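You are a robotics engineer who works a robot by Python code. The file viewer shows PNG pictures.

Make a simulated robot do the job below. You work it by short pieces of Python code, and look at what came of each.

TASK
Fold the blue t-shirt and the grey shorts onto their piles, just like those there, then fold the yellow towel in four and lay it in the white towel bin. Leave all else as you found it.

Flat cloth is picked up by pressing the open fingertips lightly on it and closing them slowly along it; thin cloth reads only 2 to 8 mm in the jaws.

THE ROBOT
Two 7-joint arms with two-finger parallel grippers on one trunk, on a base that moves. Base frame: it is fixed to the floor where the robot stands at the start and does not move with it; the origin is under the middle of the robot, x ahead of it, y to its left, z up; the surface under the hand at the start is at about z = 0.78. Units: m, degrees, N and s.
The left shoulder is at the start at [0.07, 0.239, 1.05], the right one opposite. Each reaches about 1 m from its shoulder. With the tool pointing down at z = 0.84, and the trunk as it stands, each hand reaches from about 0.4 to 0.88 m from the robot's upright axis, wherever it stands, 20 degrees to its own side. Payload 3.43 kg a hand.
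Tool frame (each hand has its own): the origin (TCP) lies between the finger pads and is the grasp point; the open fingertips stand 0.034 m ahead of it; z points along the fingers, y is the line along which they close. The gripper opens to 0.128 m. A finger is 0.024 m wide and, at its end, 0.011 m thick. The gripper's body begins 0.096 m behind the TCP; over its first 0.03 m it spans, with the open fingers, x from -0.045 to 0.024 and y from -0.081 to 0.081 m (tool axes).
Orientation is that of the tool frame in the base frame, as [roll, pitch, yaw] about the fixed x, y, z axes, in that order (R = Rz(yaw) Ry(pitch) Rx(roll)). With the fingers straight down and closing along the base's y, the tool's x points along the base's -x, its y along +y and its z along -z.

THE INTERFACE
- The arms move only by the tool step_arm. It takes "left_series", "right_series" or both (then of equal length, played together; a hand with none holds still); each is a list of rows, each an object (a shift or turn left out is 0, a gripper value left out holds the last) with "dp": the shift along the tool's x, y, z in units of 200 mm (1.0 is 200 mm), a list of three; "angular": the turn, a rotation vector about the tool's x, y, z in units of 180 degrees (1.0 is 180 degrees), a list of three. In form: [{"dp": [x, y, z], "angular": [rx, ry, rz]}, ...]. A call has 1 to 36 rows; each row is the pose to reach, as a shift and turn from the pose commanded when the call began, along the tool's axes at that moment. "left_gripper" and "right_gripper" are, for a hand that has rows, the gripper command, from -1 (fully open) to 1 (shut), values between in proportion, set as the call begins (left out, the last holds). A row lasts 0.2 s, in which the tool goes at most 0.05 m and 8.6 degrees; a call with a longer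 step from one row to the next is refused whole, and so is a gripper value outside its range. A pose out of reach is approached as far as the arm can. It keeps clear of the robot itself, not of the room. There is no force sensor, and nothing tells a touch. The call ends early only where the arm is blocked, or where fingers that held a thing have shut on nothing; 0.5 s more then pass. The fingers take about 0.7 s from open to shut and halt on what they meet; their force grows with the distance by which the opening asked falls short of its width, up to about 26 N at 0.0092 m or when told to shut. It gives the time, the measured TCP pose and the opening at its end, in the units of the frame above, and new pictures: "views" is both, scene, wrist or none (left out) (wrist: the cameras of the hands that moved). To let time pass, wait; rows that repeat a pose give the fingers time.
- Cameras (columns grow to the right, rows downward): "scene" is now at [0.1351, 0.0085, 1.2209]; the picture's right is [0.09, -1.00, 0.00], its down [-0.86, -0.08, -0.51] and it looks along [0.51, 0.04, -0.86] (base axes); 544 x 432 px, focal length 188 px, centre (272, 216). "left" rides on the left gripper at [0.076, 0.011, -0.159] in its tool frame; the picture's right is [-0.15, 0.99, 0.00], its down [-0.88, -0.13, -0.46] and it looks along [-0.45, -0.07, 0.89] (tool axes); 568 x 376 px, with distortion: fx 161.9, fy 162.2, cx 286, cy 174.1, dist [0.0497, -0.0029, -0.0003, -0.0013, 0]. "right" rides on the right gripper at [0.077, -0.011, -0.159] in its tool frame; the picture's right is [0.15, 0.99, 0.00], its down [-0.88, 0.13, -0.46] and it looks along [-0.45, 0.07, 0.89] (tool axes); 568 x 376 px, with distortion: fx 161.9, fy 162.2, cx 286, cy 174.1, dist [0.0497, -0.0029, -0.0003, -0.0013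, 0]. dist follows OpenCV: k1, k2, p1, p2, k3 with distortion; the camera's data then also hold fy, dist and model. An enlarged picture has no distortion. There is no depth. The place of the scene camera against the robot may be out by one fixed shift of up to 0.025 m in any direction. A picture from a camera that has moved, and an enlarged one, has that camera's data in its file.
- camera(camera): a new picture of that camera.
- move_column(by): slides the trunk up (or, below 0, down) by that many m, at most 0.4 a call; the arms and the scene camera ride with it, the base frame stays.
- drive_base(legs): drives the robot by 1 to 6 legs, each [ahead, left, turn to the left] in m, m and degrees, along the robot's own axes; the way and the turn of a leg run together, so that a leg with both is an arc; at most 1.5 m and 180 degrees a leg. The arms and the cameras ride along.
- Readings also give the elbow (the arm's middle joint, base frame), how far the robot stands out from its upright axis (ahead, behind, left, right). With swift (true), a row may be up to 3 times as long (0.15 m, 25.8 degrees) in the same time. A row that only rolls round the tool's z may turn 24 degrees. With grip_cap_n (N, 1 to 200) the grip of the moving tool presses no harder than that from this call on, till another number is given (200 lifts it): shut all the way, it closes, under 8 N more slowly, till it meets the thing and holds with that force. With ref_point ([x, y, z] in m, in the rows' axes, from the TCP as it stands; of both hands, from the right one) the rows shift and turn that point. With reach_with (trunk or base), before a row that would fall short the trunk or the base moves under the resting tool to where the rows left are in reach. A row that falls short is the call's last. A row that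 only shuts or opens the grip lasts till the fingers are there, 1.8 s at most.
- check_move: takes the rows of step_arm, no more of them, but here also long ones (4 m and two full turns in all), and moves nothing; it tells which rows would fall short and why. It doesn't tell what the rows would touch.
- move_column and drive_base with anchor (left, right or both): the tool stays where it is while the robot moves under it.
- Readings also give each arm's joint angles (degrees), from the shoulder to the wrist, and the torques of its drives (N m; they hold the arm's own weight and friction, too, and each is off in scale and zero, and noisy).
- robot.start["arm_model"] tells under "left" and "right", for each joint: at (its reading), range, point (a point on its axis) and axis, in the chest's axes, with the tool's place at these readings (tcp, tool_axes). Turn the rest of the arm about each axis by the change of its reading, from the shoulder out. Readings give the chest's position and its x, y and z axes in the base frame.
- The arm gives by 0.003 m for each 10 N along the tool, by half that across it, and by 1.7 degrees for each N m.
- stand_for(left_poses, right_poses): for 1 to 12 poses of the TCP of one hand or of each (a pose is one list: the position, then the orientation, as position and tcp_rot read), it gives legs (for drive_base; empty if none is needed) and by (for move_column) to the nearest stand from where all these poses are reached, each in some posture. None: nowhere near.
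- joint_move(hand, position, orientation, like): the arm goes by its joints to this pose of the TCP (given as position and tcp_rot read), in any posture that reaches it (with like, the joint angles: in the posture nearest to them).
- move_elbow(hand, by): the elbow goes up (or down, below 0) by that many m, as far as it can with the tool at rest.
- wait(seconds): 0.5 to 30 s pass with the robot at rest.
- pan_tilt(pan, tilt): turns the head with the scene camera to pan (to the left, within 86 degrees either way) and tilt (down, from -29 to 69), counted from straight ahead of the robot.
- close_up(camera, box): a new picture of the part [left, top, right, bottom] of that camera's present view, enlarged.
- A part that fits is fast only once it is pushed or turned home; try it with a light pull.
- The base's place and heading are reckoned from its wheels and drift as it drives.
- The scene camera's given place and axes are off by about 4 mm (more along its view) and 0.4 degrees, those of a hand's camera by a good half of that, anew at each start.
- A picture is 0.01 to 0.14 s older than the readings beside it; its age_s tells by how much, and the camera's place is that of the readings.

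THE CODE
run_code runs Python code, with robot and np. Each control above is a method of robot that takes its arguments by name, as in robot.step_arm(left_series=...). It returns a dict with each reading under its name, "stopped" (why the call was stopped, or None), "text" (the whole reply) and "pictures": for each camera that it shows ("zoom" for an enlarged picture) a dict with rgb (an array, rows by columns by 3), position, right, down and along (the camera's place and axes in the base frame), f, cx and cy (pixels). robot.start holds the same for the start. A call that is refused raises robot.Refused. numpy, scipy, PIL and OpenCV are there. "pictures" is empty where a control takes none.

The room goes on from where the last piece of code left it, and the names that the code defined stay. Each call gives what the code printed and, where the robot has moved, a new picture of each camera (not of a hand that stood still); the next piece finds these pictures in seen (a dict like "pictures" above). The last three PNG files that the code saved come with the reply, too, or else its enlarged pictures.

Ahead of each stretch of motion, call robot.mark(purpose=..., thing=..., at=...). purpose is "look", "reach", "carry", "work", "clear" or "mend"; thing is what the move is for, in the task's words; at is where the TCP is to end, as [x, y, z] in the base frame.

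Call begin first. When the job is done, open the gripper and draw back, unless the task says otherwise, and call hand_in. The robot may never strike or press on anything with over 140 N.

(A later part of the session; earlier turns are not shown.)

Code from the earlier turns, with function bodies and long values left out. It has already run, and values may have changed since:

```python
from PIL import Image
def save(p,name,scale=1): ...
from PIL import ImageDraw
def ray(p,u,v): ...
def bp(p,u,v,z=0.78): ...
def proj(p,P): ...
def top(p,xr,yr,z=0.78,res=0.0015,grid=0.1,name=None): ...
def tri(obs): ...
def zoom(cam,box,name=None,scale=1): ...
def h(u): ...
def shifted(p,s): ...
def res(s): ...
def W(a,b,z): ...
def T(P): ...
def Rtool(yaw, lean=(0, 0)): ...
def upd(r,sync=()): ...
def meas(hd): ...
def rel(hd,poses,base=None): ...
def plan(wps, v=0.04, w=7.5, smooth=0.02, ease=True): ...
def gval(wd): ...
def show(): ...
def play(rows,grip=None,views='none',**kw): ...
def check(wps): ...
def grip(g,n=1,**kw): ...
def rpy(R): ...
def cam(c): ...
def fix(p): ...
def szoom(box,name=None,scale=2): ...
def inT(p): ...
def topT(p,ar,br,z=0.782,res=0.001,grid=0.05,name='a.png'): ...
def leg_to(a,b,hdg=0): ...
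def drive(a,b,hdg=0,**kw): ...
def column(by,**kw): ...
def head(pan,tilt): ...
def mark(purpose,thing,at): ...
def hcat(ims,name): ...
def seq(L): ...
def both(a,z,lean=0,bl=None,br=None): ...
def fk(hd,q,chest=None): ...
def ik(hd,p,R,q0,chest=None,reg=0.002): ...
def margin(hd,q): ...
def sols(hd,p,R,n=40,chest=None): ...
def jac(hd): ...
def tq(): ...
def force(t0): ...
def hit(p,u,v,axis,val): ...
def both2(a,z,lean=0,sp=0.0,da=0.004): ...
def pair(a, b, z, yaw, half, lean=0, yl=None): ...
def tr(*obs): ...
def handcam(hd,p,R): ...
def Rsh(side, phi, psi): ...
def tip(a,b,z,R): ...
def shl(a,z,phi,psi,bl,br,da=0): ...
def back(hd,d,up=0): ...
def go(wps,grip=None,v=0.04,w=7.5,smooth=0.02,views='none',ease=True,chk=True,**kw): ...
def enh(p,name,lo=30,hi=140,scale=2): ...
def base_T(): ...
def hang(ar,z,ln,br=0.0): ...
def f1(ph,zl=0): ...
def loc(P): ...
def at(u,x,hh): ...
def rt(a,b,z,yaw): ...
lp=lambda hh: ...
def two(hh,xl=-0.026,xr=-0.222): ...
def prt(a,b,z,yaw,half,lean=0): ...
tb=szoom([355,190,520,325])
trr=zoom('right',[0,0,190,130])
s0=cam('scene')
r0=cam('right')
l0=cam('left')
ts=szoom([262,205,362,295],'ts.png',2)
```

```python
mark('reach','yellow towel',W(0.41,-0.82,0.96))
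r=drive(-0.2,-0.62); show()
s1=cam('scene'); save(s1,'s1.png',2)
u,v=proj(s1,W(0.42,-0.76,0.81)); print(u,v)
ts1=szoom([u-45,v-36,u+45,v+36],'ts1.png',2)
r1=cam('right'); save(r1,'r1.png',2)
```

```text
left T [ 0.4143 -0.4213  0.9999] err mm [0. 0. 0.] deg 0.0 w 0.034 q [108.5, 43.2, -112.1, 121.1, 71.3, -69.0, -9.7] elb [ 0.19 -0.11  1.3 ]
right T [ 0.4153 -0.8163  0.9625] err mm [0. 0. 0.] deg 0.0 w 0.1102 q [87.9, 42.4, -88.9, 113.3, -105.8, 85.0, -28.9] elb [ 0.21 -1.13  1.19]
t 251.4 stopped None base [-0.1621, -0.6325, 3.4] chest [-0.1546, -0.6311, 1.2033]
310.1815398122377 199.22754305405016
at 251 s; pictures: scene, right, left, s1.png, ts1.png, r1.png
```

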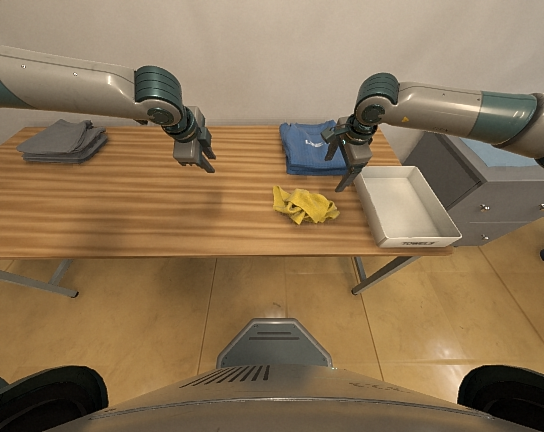

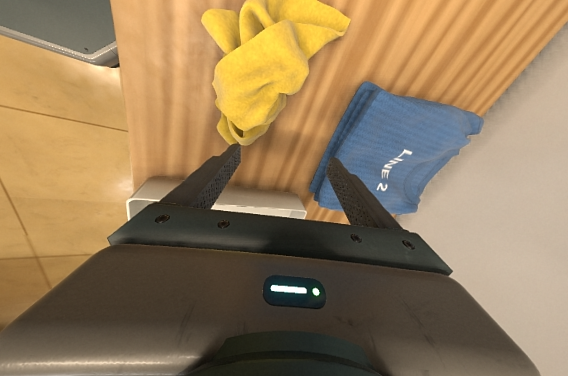

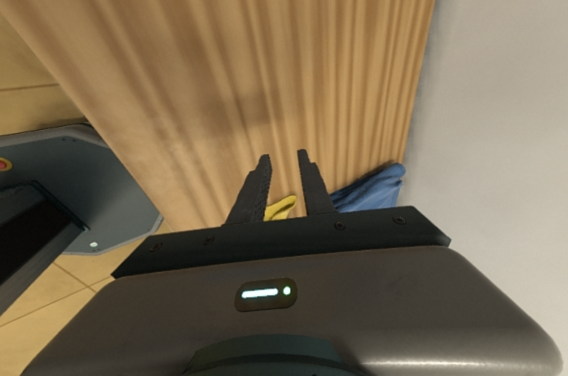

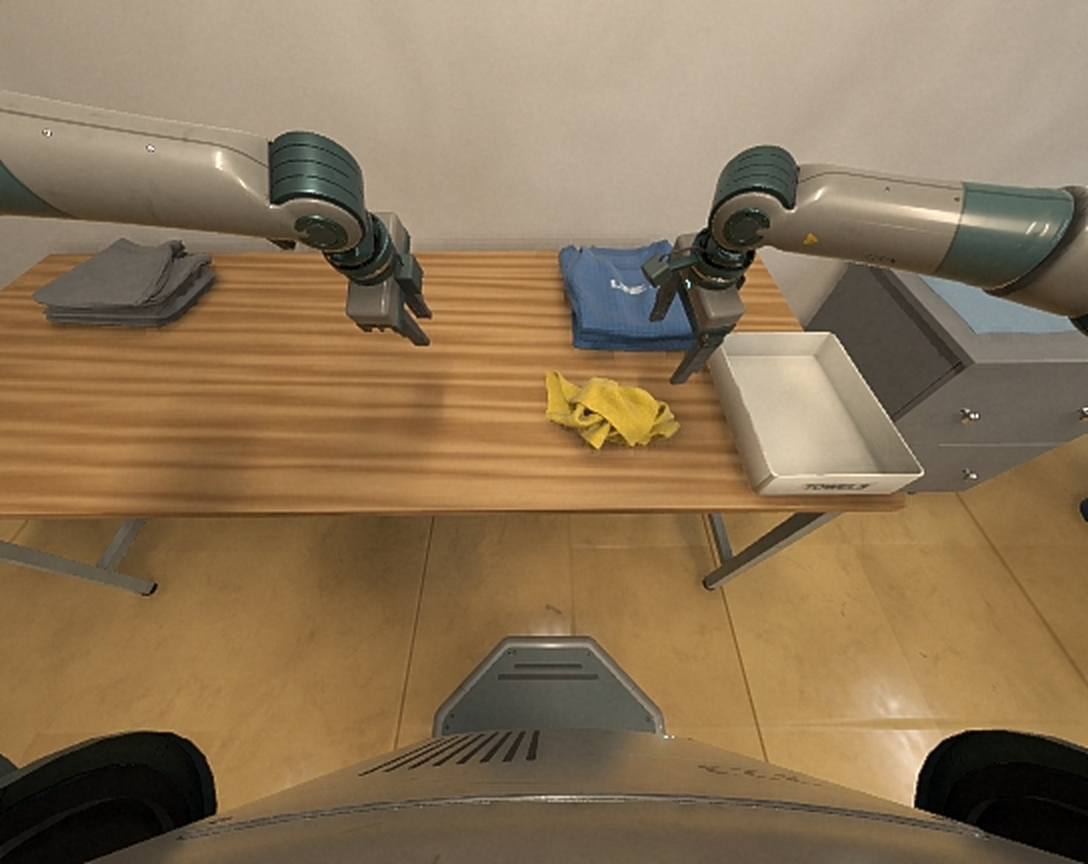

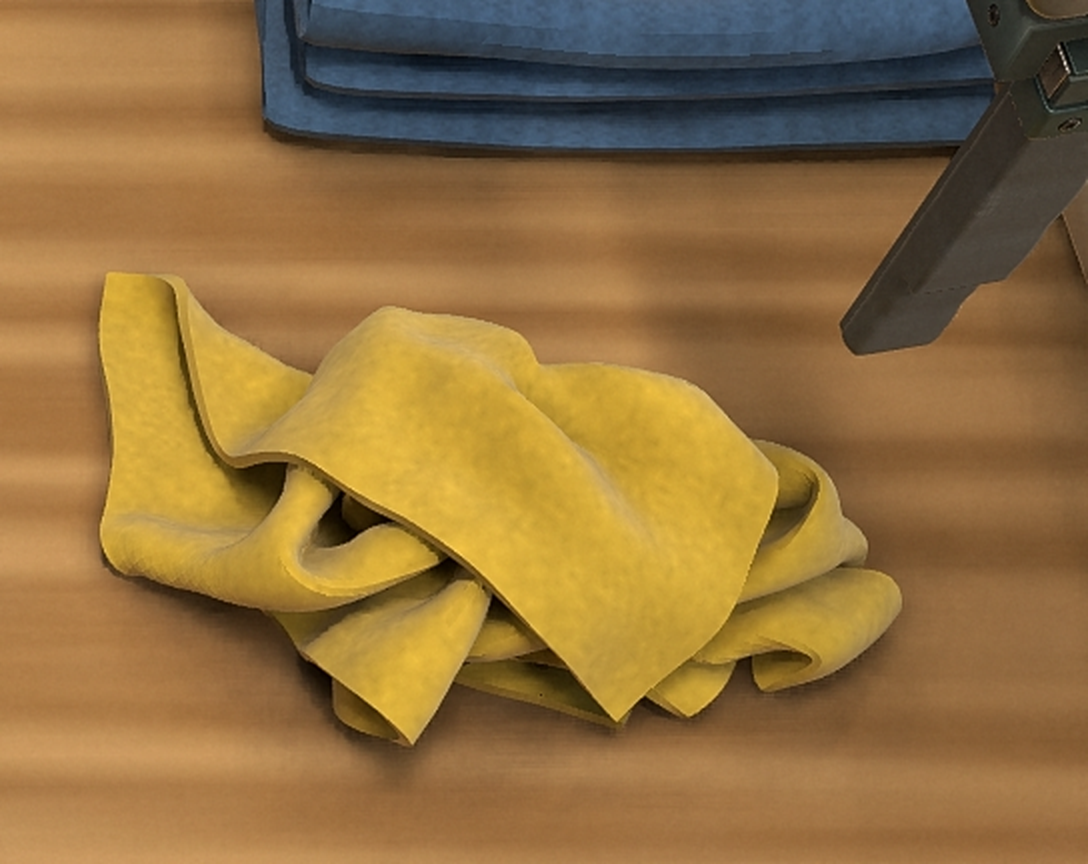

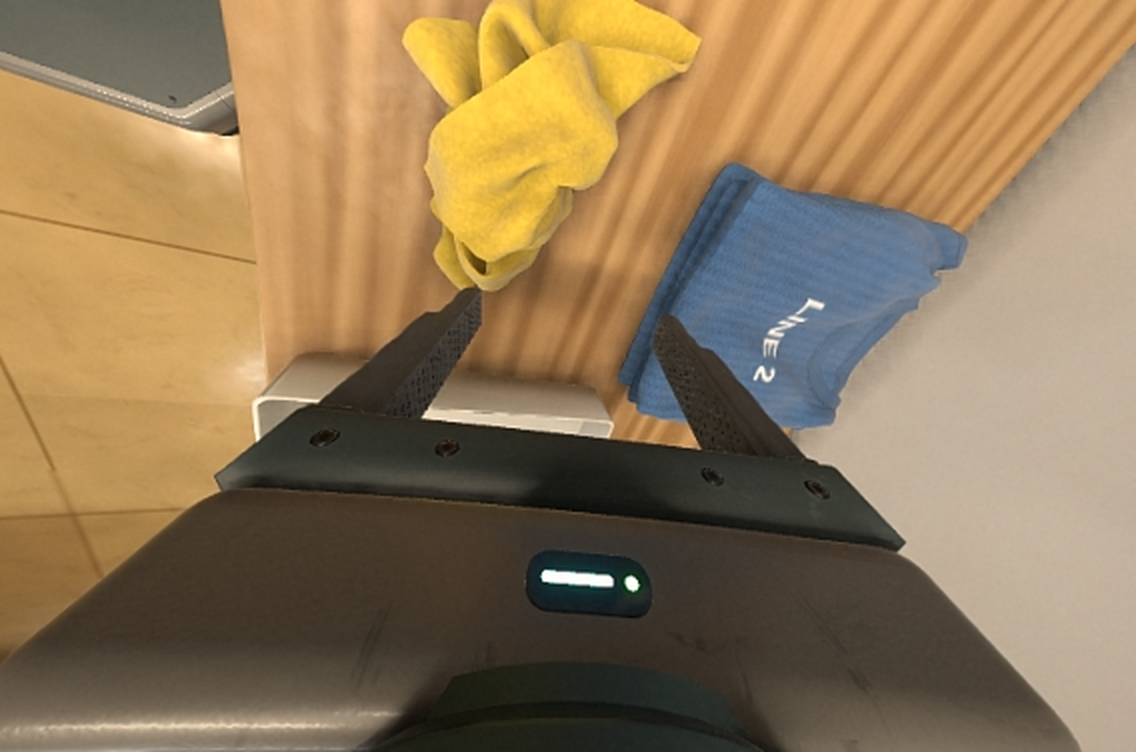

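```python
rz1=zoom('right',[170,0,390,146],'rz1.png',2)
print('K1',tr((ts,169,205),(ts1,107,273)))
print('K2',tr((ts,657,700),(ts1,617,722)))
print('K3',tr((ts,464,744),(ts1,412,744)))
print('K4',tr((ts,792,655),(ts1,762,690)))
print('e1',tr((ts,228,215),(ts1,175,280)))
print('e2',tr((ts,292,420),(ts1,232,462)))
print('e3',tr((ts,812,475),(ts1,778,475)))
print('e4',tr((ts,440,276),(ts1,388,308)))
print('e5',tr((ts,728,688),(ts1,688,716)))
print('K1 hit',hit(ts,h(169),h(205),2,0.785),hit(ts1,h(107),h(273),2,0.785))
u,v=proj(s1,W(0.38,-1.09,0.82)); tb1=szoom([u-75,v-60,u+75,v+60],'tb1.png',2)
```

```text
K1 (array([ 0.498, -0.618,  0.804]), 0.2)
K2 (array([ 0.317, -0.771,  0.799]), 0.2)
K3 (array([ 0.3  , -0.706,  0.815]), 0.1)
K4 (array([ 0.333, -0.819,  0.792]), 0.4)
e1 (array([ 0.491, -0.641,  0.807]), 1.0)
e2 (array([ 0.408, -0.658,  0.812]), 1.3)
e3 (array([ 0.37 , -0.815,  0.852]), 0.3)
e4 (array([ 0.445, -0.708,  0.843]), 1.5)
e5 (array([ 0.322, -0.795,  0.795]), 0.9)
K1 hit [ 0.5094039  -0.61868833  0.785     ] [ 0.51597878 -0.61844581  0.785     ]
at 251 s; pictures: rz1.png, tb1.png
```

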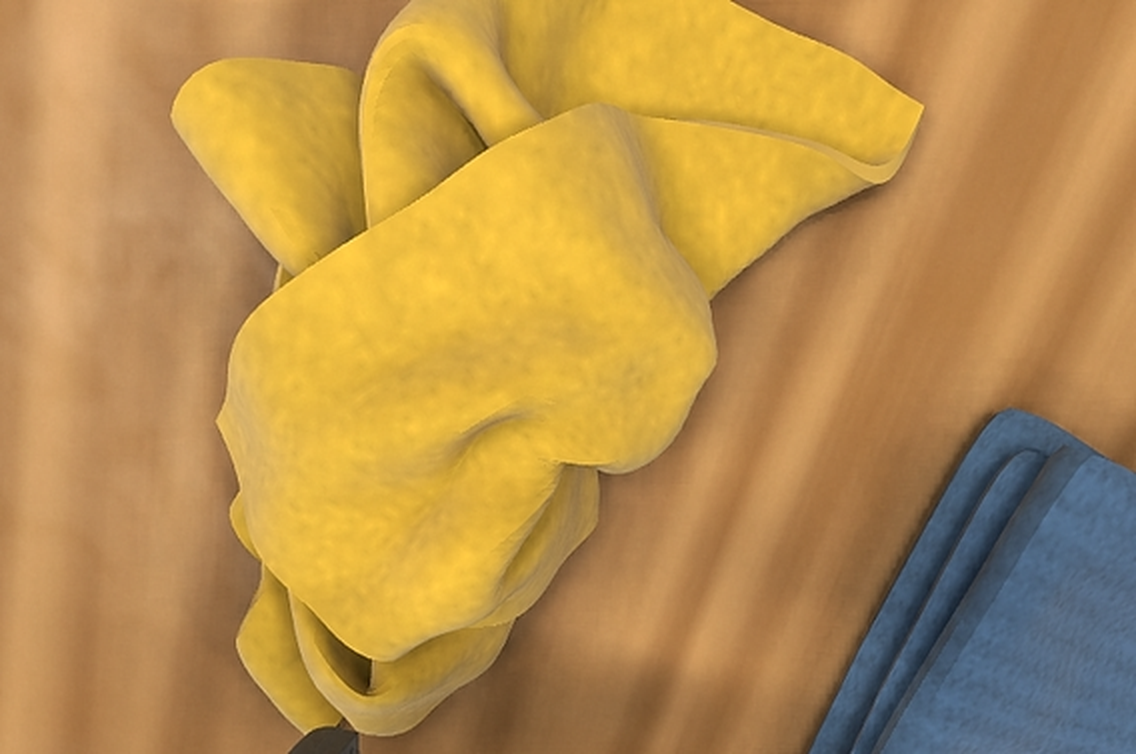

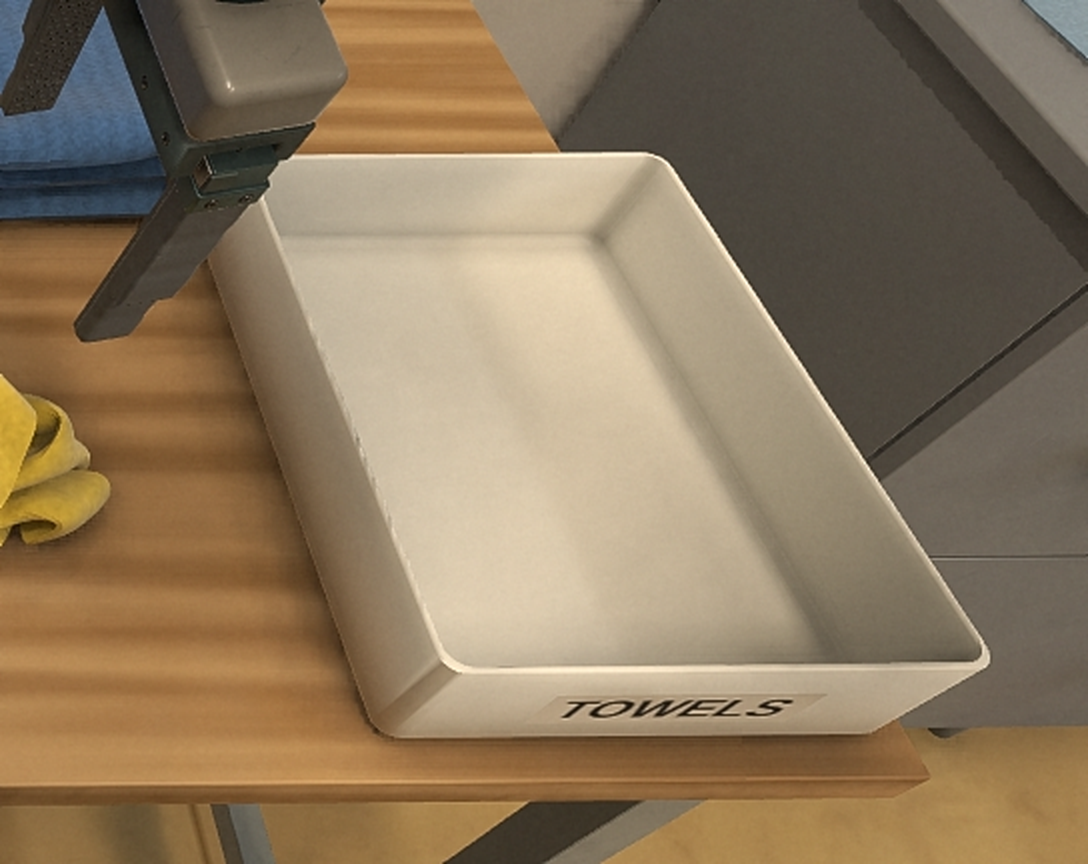

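```python
print('K1',tr((ts1,107,273),(rz1,923,105)),tr((ts,169,205),(ts1,107,273),(rz1,923,105)))
print('K2',tr((ts1,617,722),(rz1,218,420)),tr((ts,657,700),(ts1,617,722),(rz1,218,420)))
print('e1',tr((ts1,178,281),(rz1,883,178)))
print('hump',tr((ts1,285,455),(rz1,590,106)))
print('e3',tr((ts1,778,475),(rz1,375,658)))
print('K3',tr((ts1,412,744),(rz1,172,115)))
# bin
for n,o in dict(farR=((tb,555,92),(tb1,657,155)),nearR=((tb,975,745),(tb1,988,660)),nearL=((tb,395,752),(tb1,452,668)),floorFR=((tb,478,160),(tb1,600,236))).items(): print(n,tr(*o))
for n,(u,v) in dict(baseNL=(378,735),baseNR=(875,733),baseFL=(208,262),tablecorner=(928,777)).items(): print(n,hit(tb1,h(u),h(v),2,0.78).round(3))
a=topT(ts1,(0.25,0.56),(-0.92,-0.56),z=0.80,res=0.0005,name='a.png')
a=topT(rz1,(0.25,0.56),(-0.92,-0.56),z=0.80,res=0.0005,name='b.png')
```

```text
K1 (array([ 0.502, -0.619,  0.797]), 2.9) (array([ 0.502, -0.619,  0.797]), 2.9)
K2 (array([ 0.318, -0.772,  0.797]), 0.3) (array([ 0.318, -0.772,  0.797]), 0.7)
e1 (array([ 0.495, -0.643,  0.803]), 0.3)
hump (array([ 0.396, -0.671,  0.831]), 3.1)
e3 (array([ 0.373, -0.817,  0.848]), 0.1)
K3 (array([ 0.301, -0.706,  0.812]), 0.1)
farR (array([ 0.546, -1.191,  0.864]), 0.4)
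nearR (array([ 0.225, -1.19 ,  0.865]), 1.5)
nearL (array([ 0.225, -0.966,  0.861]), 1.0)
floorFR (array([ 0.547, -1.195,  0.8  ]), 1.4)
baseNL [ 0.231 -0.973  0.78 ]
baseNR [ 0.232 -1.211  0.78 ]
baseFL [ 0.547 -0.969  0.78 ]
tablecorner [ 0.21  -1.224  0.78 ]
at 251 s; pictures: a.png, b.png
```

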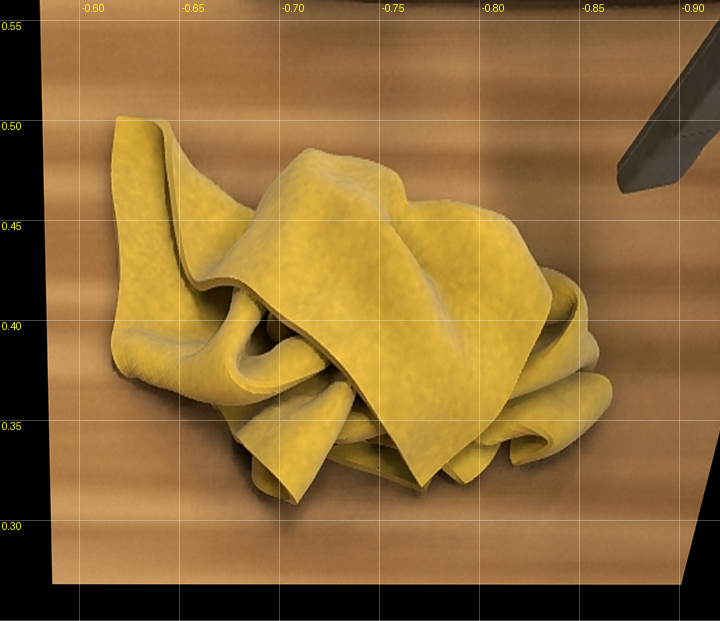

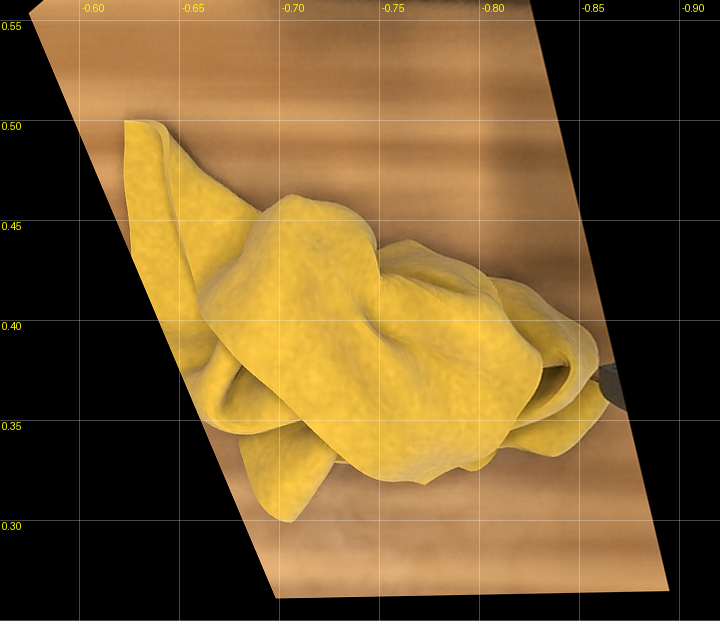

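```python
def curve3(pa,ptsa,pb,poly):
    poly=np.array(poly,float); t=np.r_[0,np.cumsum(np.linalg.norm(np.diff(poly,axis=0),axis=1))]; tt=np.arange(0,t[-1],2)
    Q=np.stack([np.interp(tt,t,poly[:,k]) for k in range(2)],1); out=[]
    for u,v in ptsa:
        res=[tri([(pa,h(u),h(v)),(pb,h(q[0]),h(q[1]))]) for q in Q]
        e=[np.abs(x[1]).sum() for x in res]; i=int(np.argmin(e)); out.append(T(res[i][0])); print((u,v),T(res[i][0]).round(3),Q[i].round(),round(e[i],1))
    return np.array(out)
E12=curve3(ts1,[(300,460),(350,490),(400,522),(450,555),(500,597),(550,648),(590,692),(617,722)],rz1,[(600,104),(520,135),(450,175),(380,222),(310,268),(260,305),(235,340),(228,390),(218,420)])
print()
E23=curve3(ts1,[(650,692),(700,650),(735,610),(760,530),(778,480)],rz1,[(218,420),(238,470),(250,530),(265,570),(320,620),(375,658)])
print()
E23=curve3(ts,[(700,668),(745,637),(775,595),(800,530),(812,480)],rz1,[(218,420),(238,470),(250,530),(265,570),(320,620),(375,658)])
print()
E1=curve3(ts1,[(180,310),(195,390),(215,440)],rz1,[(883,178),(840,155),(780,133),(700,121),(630,116)])
im=Image.fromarray(ts1['rgb']).crop((190,240,420,400)).resize((1150,800),Image.LANCZOS); im.save('a.png')
im=Image.fromarray(ts['rgb']).crop((215,230,445,390)).resize((1150,800),Image.LANCZOS); im.save('b.png')
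```

```text
(300, 460) [ 0.389 -0.677  0.835] [557. 121.] 0.5
(350, 490) [ 0.374 -0.69   0.84 ] [485. 155.] 0.0
(400, 522) [ 0.361 -0.704  0.841] [419. 196.] 0.0
(450, 555) [ 0.348 -0.718  0.842] [356. 238.] 0.0
(500, 597) [ 0.335 -0.732  0.839] [293. 281.] 0.5
(550, 648) [ 0.324 -0.747  0.828] [241. 332.] 0.0
(590, 692) [ 0.321 -0.762  0.809] [228. 388.] 0.4
(617, 722) [ 0.318 -0.772  0.797] [219. 418.] 0.4

(650, 692) [ 0.325 -0.781  0.804] [234. 461.] 0.3
(700, 650) [ 0.331 -0.794  0.817] [248. 519.] 0.5
(735, 610) [ 0.338 -0.803  0.829] [262. 563.] 0.1
(760, 530) [ 0.352 -0.808  0.848] [308. 609.] 0.2
(778, 480) [ 0.372 -0.817  0.846] [373. 656.] 0.1

(700, 668) [ 0.326 -0.786  0.801] [240. 478.] 0.0
(745, 637) [ 0.332 -0.798  0.813] [250. 531.] 0.3
(775, 595) [ 0.338 -0.802  0.835] [263. 565.] 0.1
(800, 530) [ 0.355 -0.811  0.844] [317. 617.] 0.0
(812, 480) [ 0.374 -0.82   0.839] [374. 657.] 0.6

(180, 310) [ 0.482 -0.643  0.802] [849. 160.] 0.2
(195, 390) [ 0.449 -0.648  0.799] [747. 128.] 0.5
(215, 440) [ 0.428 -0.654  0.798] [678. 119.] 0.2
at 251 s; pictures: a.png, b.png
```

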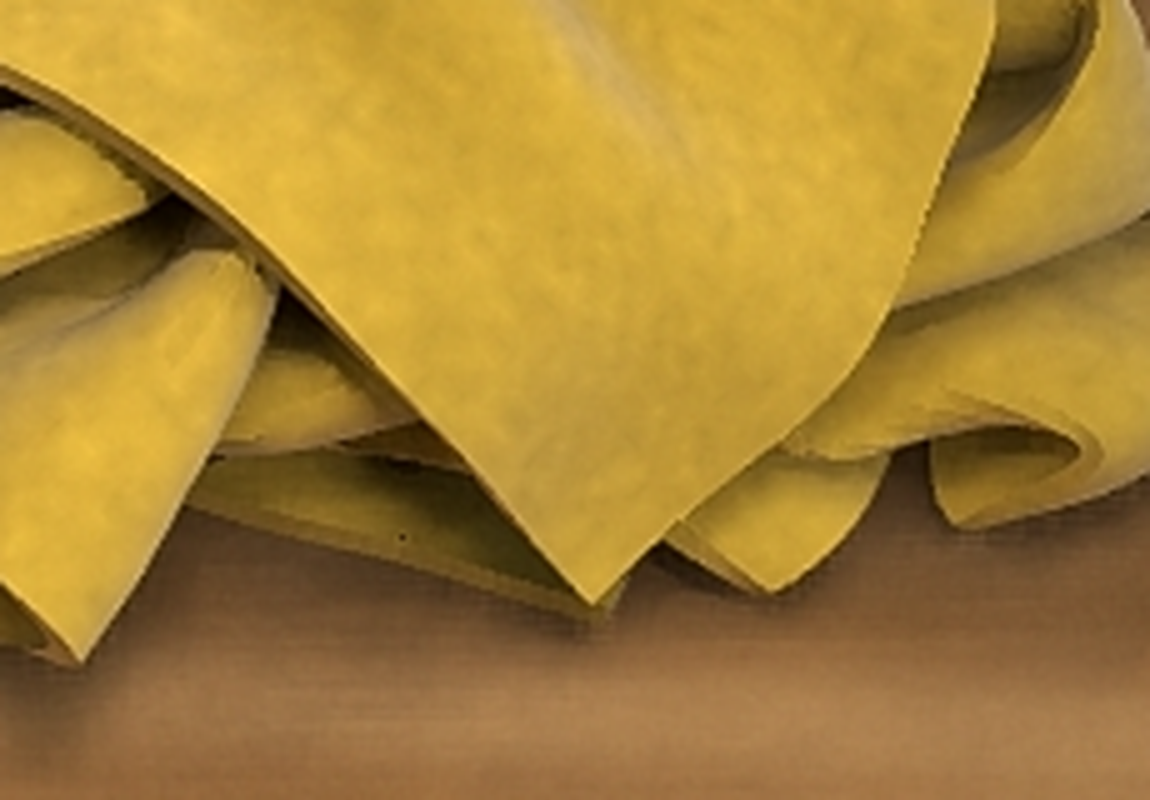

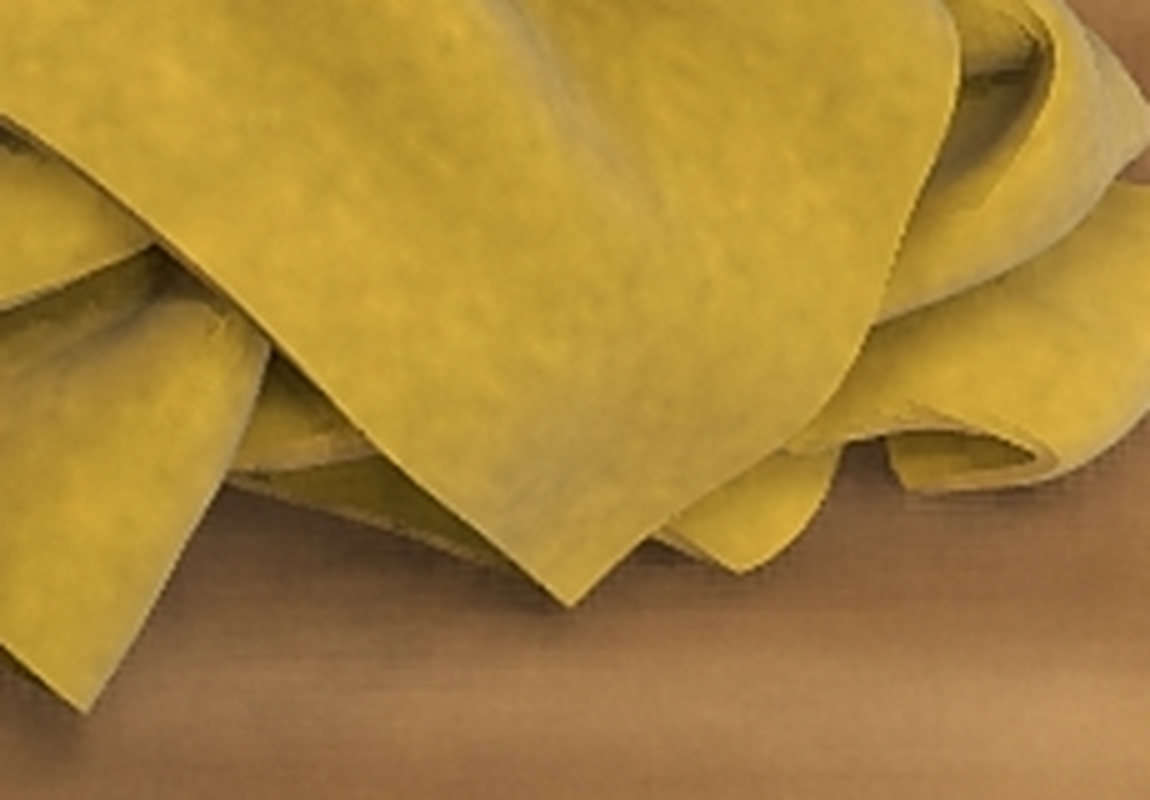

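```python
RL=Rtool(90); RR=Rtool(96,(25,3))
gl=tip(0.4925,-0.630,0.7795,RL); gr=tip(0.337,-0.768,0.820,RR)
pl=(gl[0]+[0,0,0.055],RL); pr=(gr[0]-0.055*RR[:,2],RR)
print(check({'left':[pl,gl],'right':[pr,gr]}))
mark('reach','yellow towel',gl[0])
r=go({'left':[(pl[0]+W(-0.01,0.03,0.035),RL),pl],'right':[(pr[0]+W(0.0,-0.005,0.03),RR),pr]},grip={'left':0.046,'right':0.046})
show()
lz=zoom('left',[196,90,376,210],'lz.png',2); rz2=zoom('right',[196,90,376,210],'rz2.png',2)
def dots(p,pts,name,scale=2):
    im=Image.fromarray(p['rgb']); im=im.resize((im.width*scale,im.height*scale),Image.LANCZOS); d=ImageDraw.Draw(im)
    for P in pts:
        u,v=proj(p,np.array(P)); u=(u+0.5)*scale-0.5; v=(v+0.5)*scale-0.5; d.ellipse([u-4,v-4,u+4,v+4],outline=(255,0,0),width=2)
    im.save(name)
def pads(g,w): return [g[0]+g[1]@np.array([x,y,0.034]) for x in (-0.012,0.012) for y in (-w/2,w/2)]
dots(lz,pads(gl,0.046)+[W(0.502,-0.619,0.797)],'lz.png'); dots(rz2,pads(gr,0.046)+[W(0.318,-0.772,0.797)],'rz2.png')
```

```text
every row is in reach
left T [ 0.4921 -0.6299  0.8695] err mm [-0.4  0.1  1. ] deg 0.1 w 0.0461 q [91.0, 6.6, -108.3, 68.4, 97.5, -73.5, -29.2] elb [ 0.3  -0.36  1.2 ]
right T [ 0.2993 -0.7726  0.9014] err mm [-0.1 -0.1  0.9] deg 0.3 w 0.0456 q [78.5, 41.8, -93.9, 138.3, -130.0, 88.8, 1.1] elb [ 0.2  -1.12  1.13]
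t 254.4 stopped None base [-0.1621, -0.6325, 3.4] chest [-0.1547, -0.6323, 1.2026]
at 254 s; pictures: scene, right, left, lz.png, rz2.png
```

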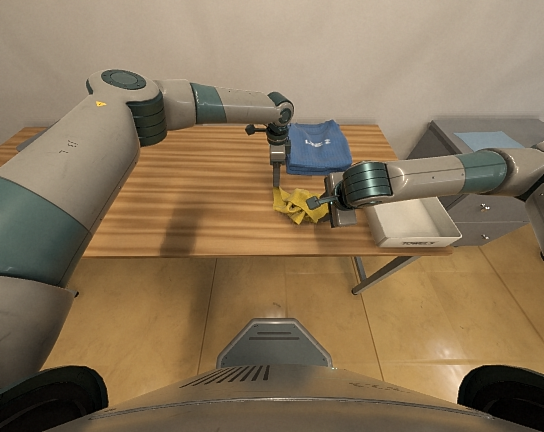

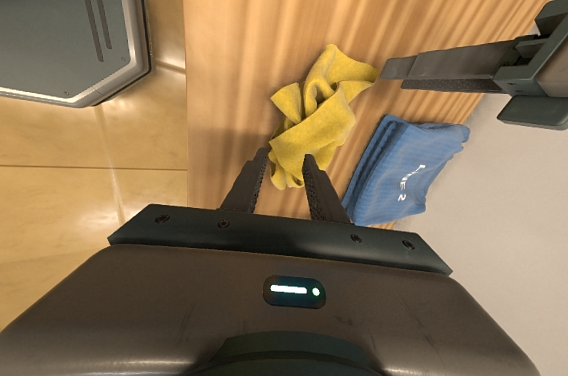

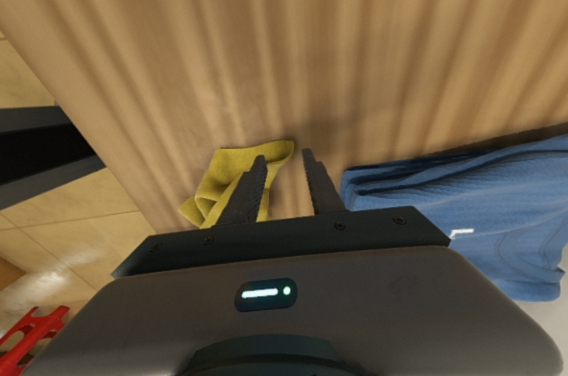

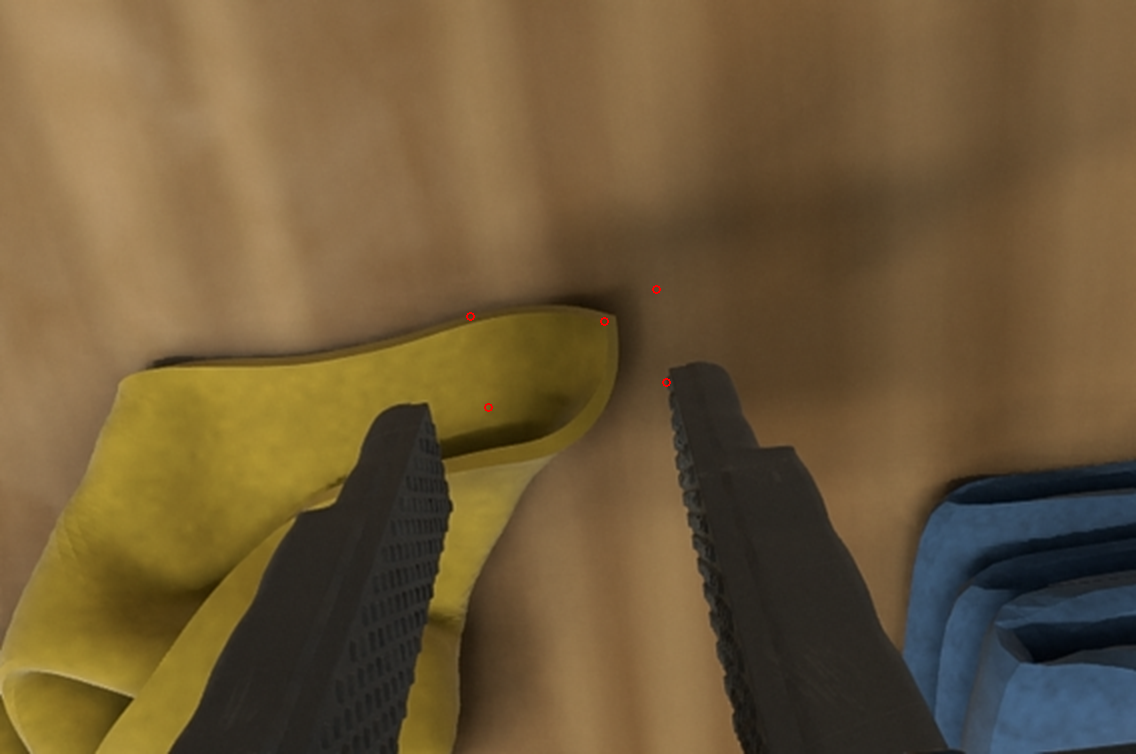

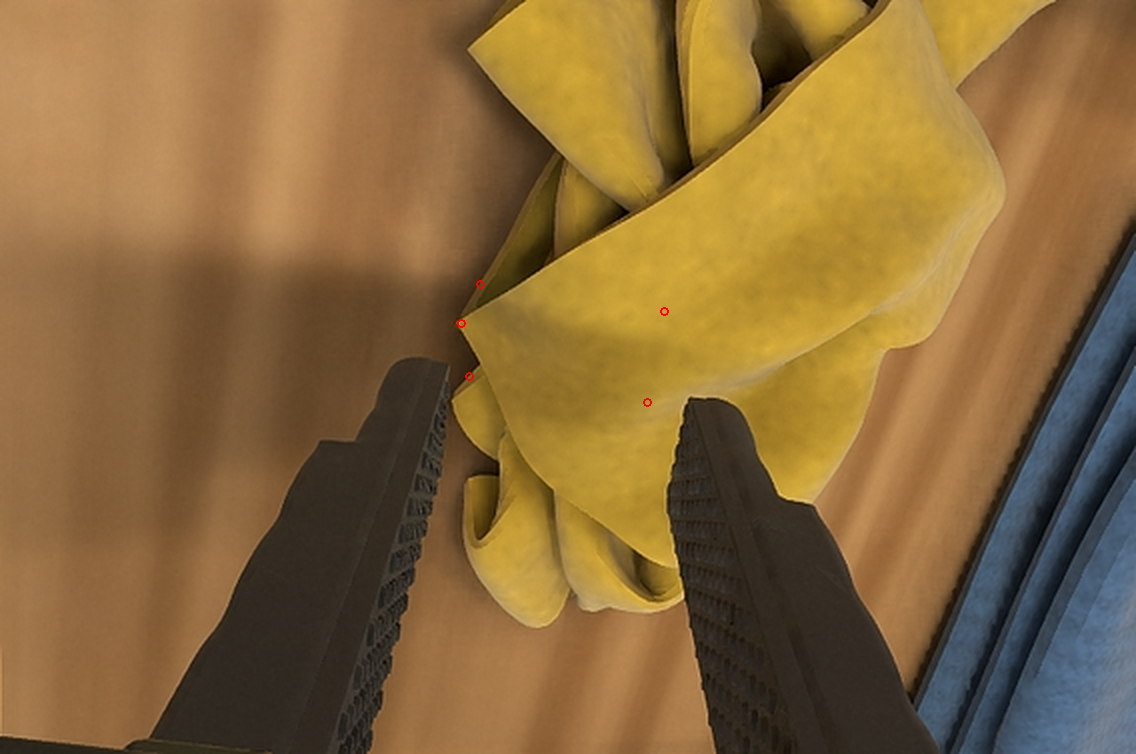

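```python
gl=tip(0.4935,-0.630,0.780,RL); gr=tip(0.335,-0.768,0.819,RR)
r=go({'left':[gl],'right':[gr]},v=0.022)
r=grip({'left':0,'right':0},grip_cap_n=7.5)
show()
lz=zoom('left',[216,100,356,193],'lz.png',2); rz2=zoom('right',[216,100,356,193],'rz2.png',2)
```

```text
left T [ 0.4928 -0.63    0.8174] err mm [-0.7 -0.   3.4] deg 0.2 w 0.0066 q [86.5, 5.2, -110.0, 64.7, 95.5, -70.0, -30.9] elb [ 0.3  -0.37  1.17]
right T [ 0.3208 -0.7695  0.8505] err mm [0.1 0.2 0.7] deg 0.3 w 0.0 q [73.2, 41.1, -96.1, 131.6, -136.3, 83.8, -2.0] elb [ 0.2  -1.12  1.1 ]
t 258.9 stopped None base [-0.1621, -0.6325, 3.4] chest [-0.1557, -0.6323, 1.2045]
at 259 s; pictures: scene, right, left, lz.png, rz2.png
```

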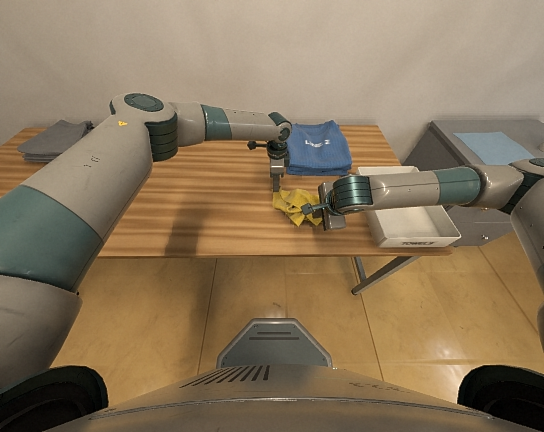

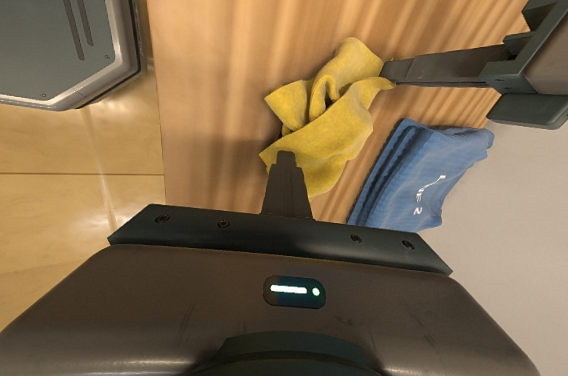

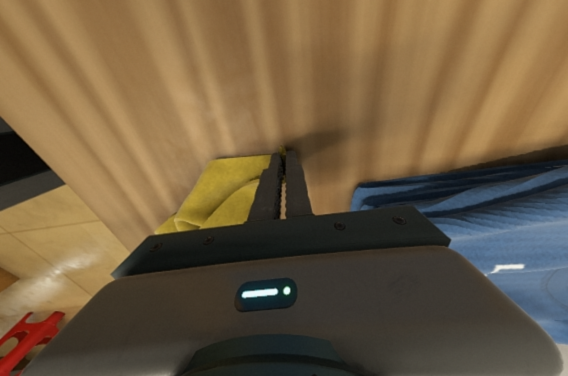

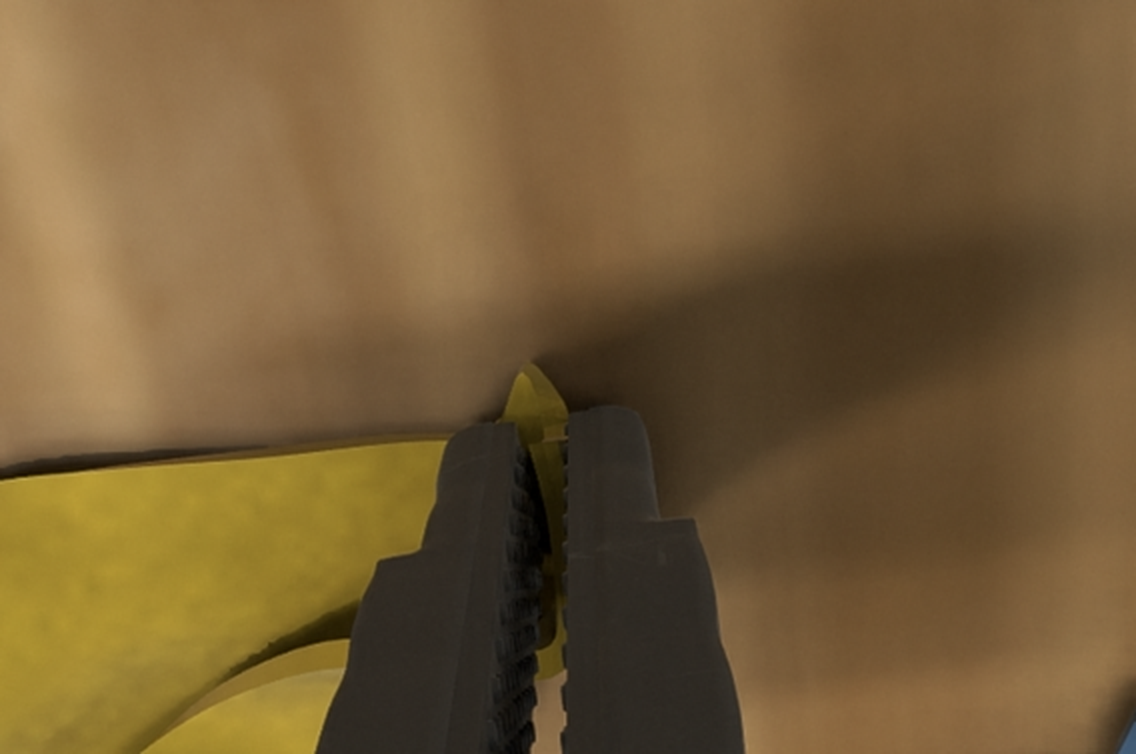

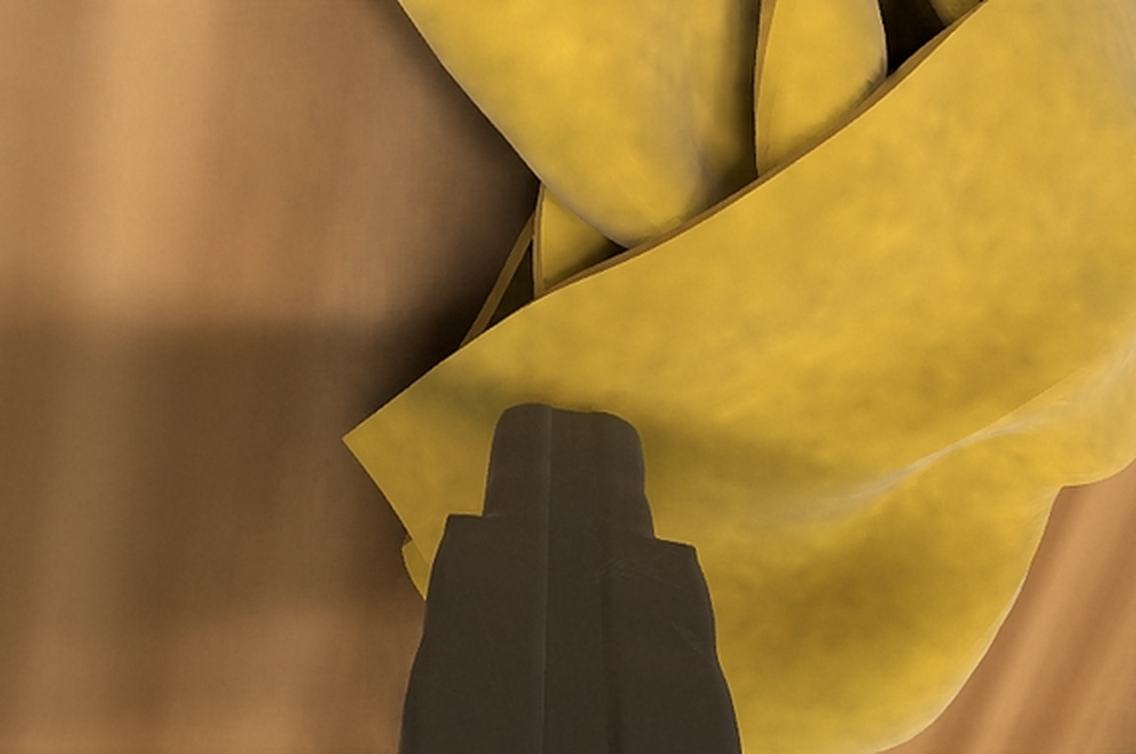

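```python
RR1=Rtool(70,(25,32)); RL1=Rtool(90,(20,-10))
wl=[tip(0.4935,-0.630,0.83,RL),tip(0.48,-0.615,1.0,Rtool(90,(8,-4))),tip(0.46,-0.59,1.22,RL1)]
wr=[(gr[0]-0.05*RR[:,2],RR),tip(0.31,-0.785,0.93,Rtool(85,(25,15))),tip(0.33,-0.79,1.0,RR1)]
print(check({'left':wl,'right':wr}))
mark('mend','yellow towel',wl[-1][0])
r=go({'left':wl,'right':wr},grip={'left':0,'right':0.05},grip_cap_n=200,v=0.035)
show()
s2=cam('scene'); save(s2,'s2.png',2); r2=cam('right'); save(r2,'r2.png',2)
```

```text
every row is in reach
left T [ 0.4472 -0.5834  1.2529] err mm [-1.3  0.9  1.5] deg 0.2 w 0.006 q [121.3, 23.4, -93.8, 91.8, 103.6, -81.1, -20.4] elb [ 0.22 -0.24  1.41]
right T [ 0.3163 -0.8072  1.026 ] err mm [-0.1  0.3  0.2] deg 0.3 w 0.0496 q [78.5, 64.5, -75.2, 136.7, -105.3, 58.4, 4.7] elb [ 0.08 -1.23  1.17]
t 262.2 stopped None base [-0.1621, -0.6325, 3.4] chest [-0.1558, -0.6324, 1.2025]
at 263 s; pictures: scene, right, left, s2.png, r2.png
```

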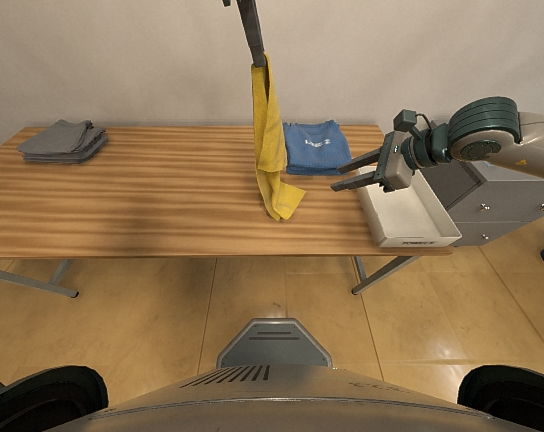

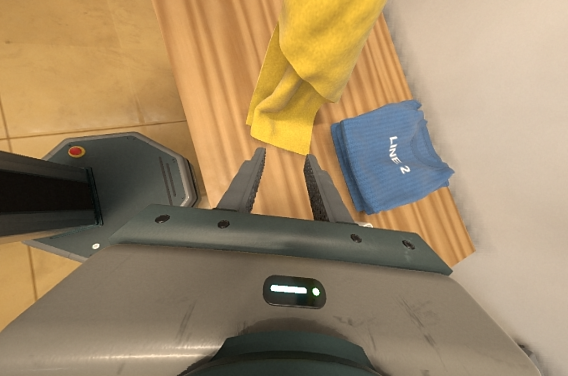

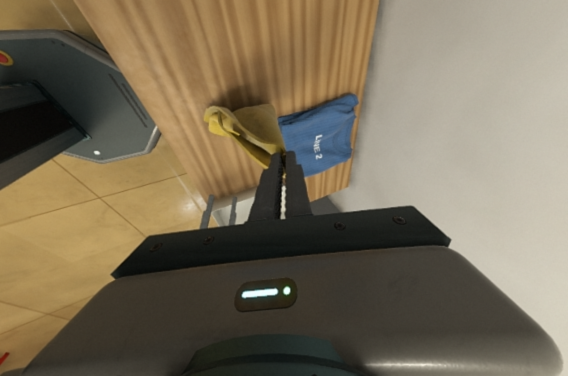

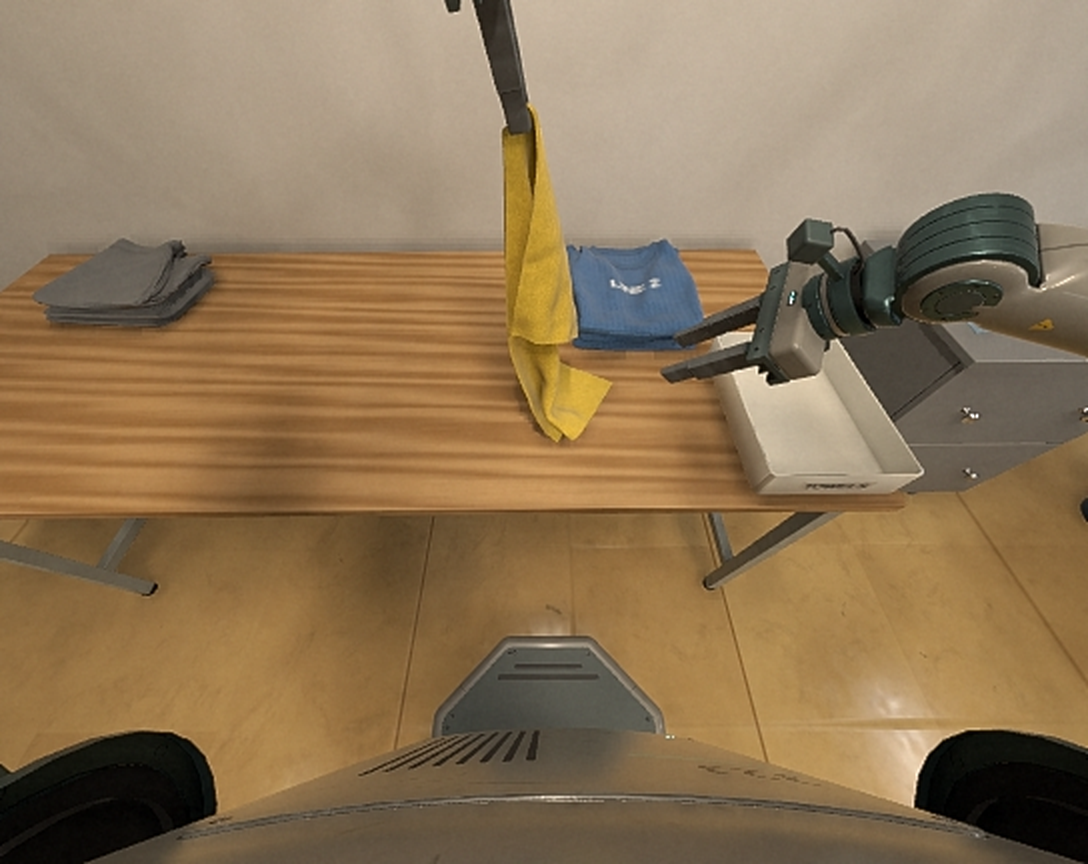

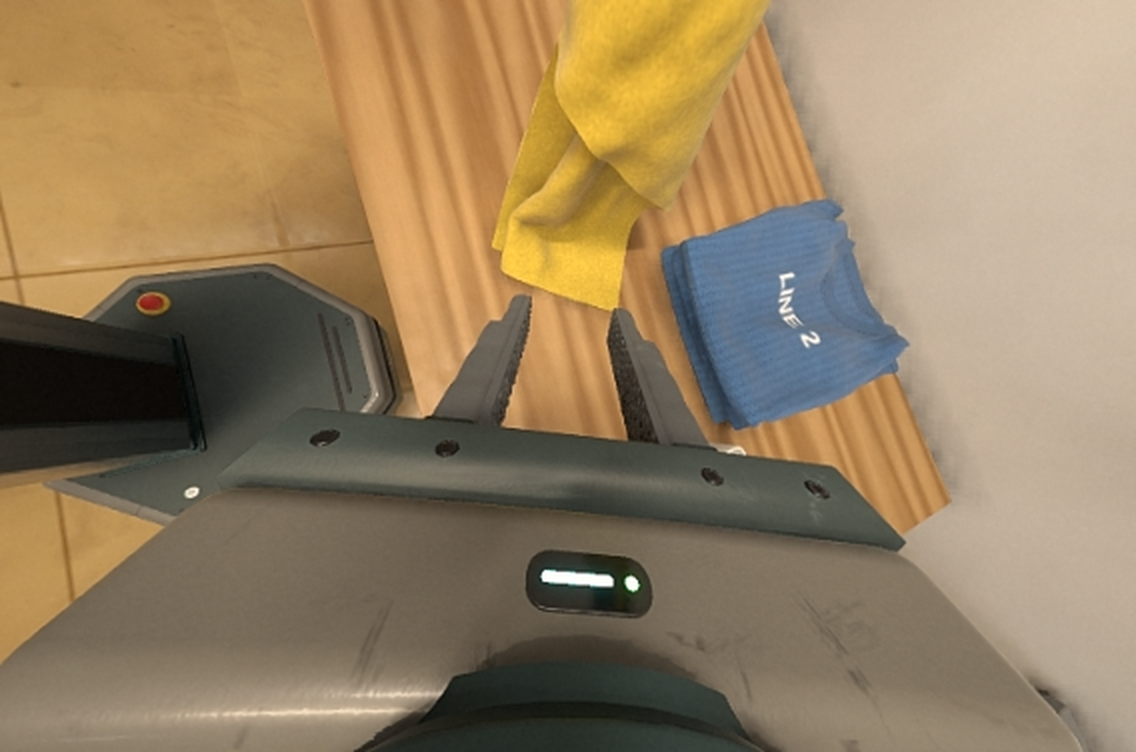

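```python
ts2=szoom([215,125,335,221],'ts2.png',2)
rz3=zoom('right',[210,0,420,139],'rz3.png',2)
lz3=zoom('left',[185,85,315,171],'lz3.png',2)
```

```text
at 267 s; pictures: ts2.png, rz3.png, lz3.png
```

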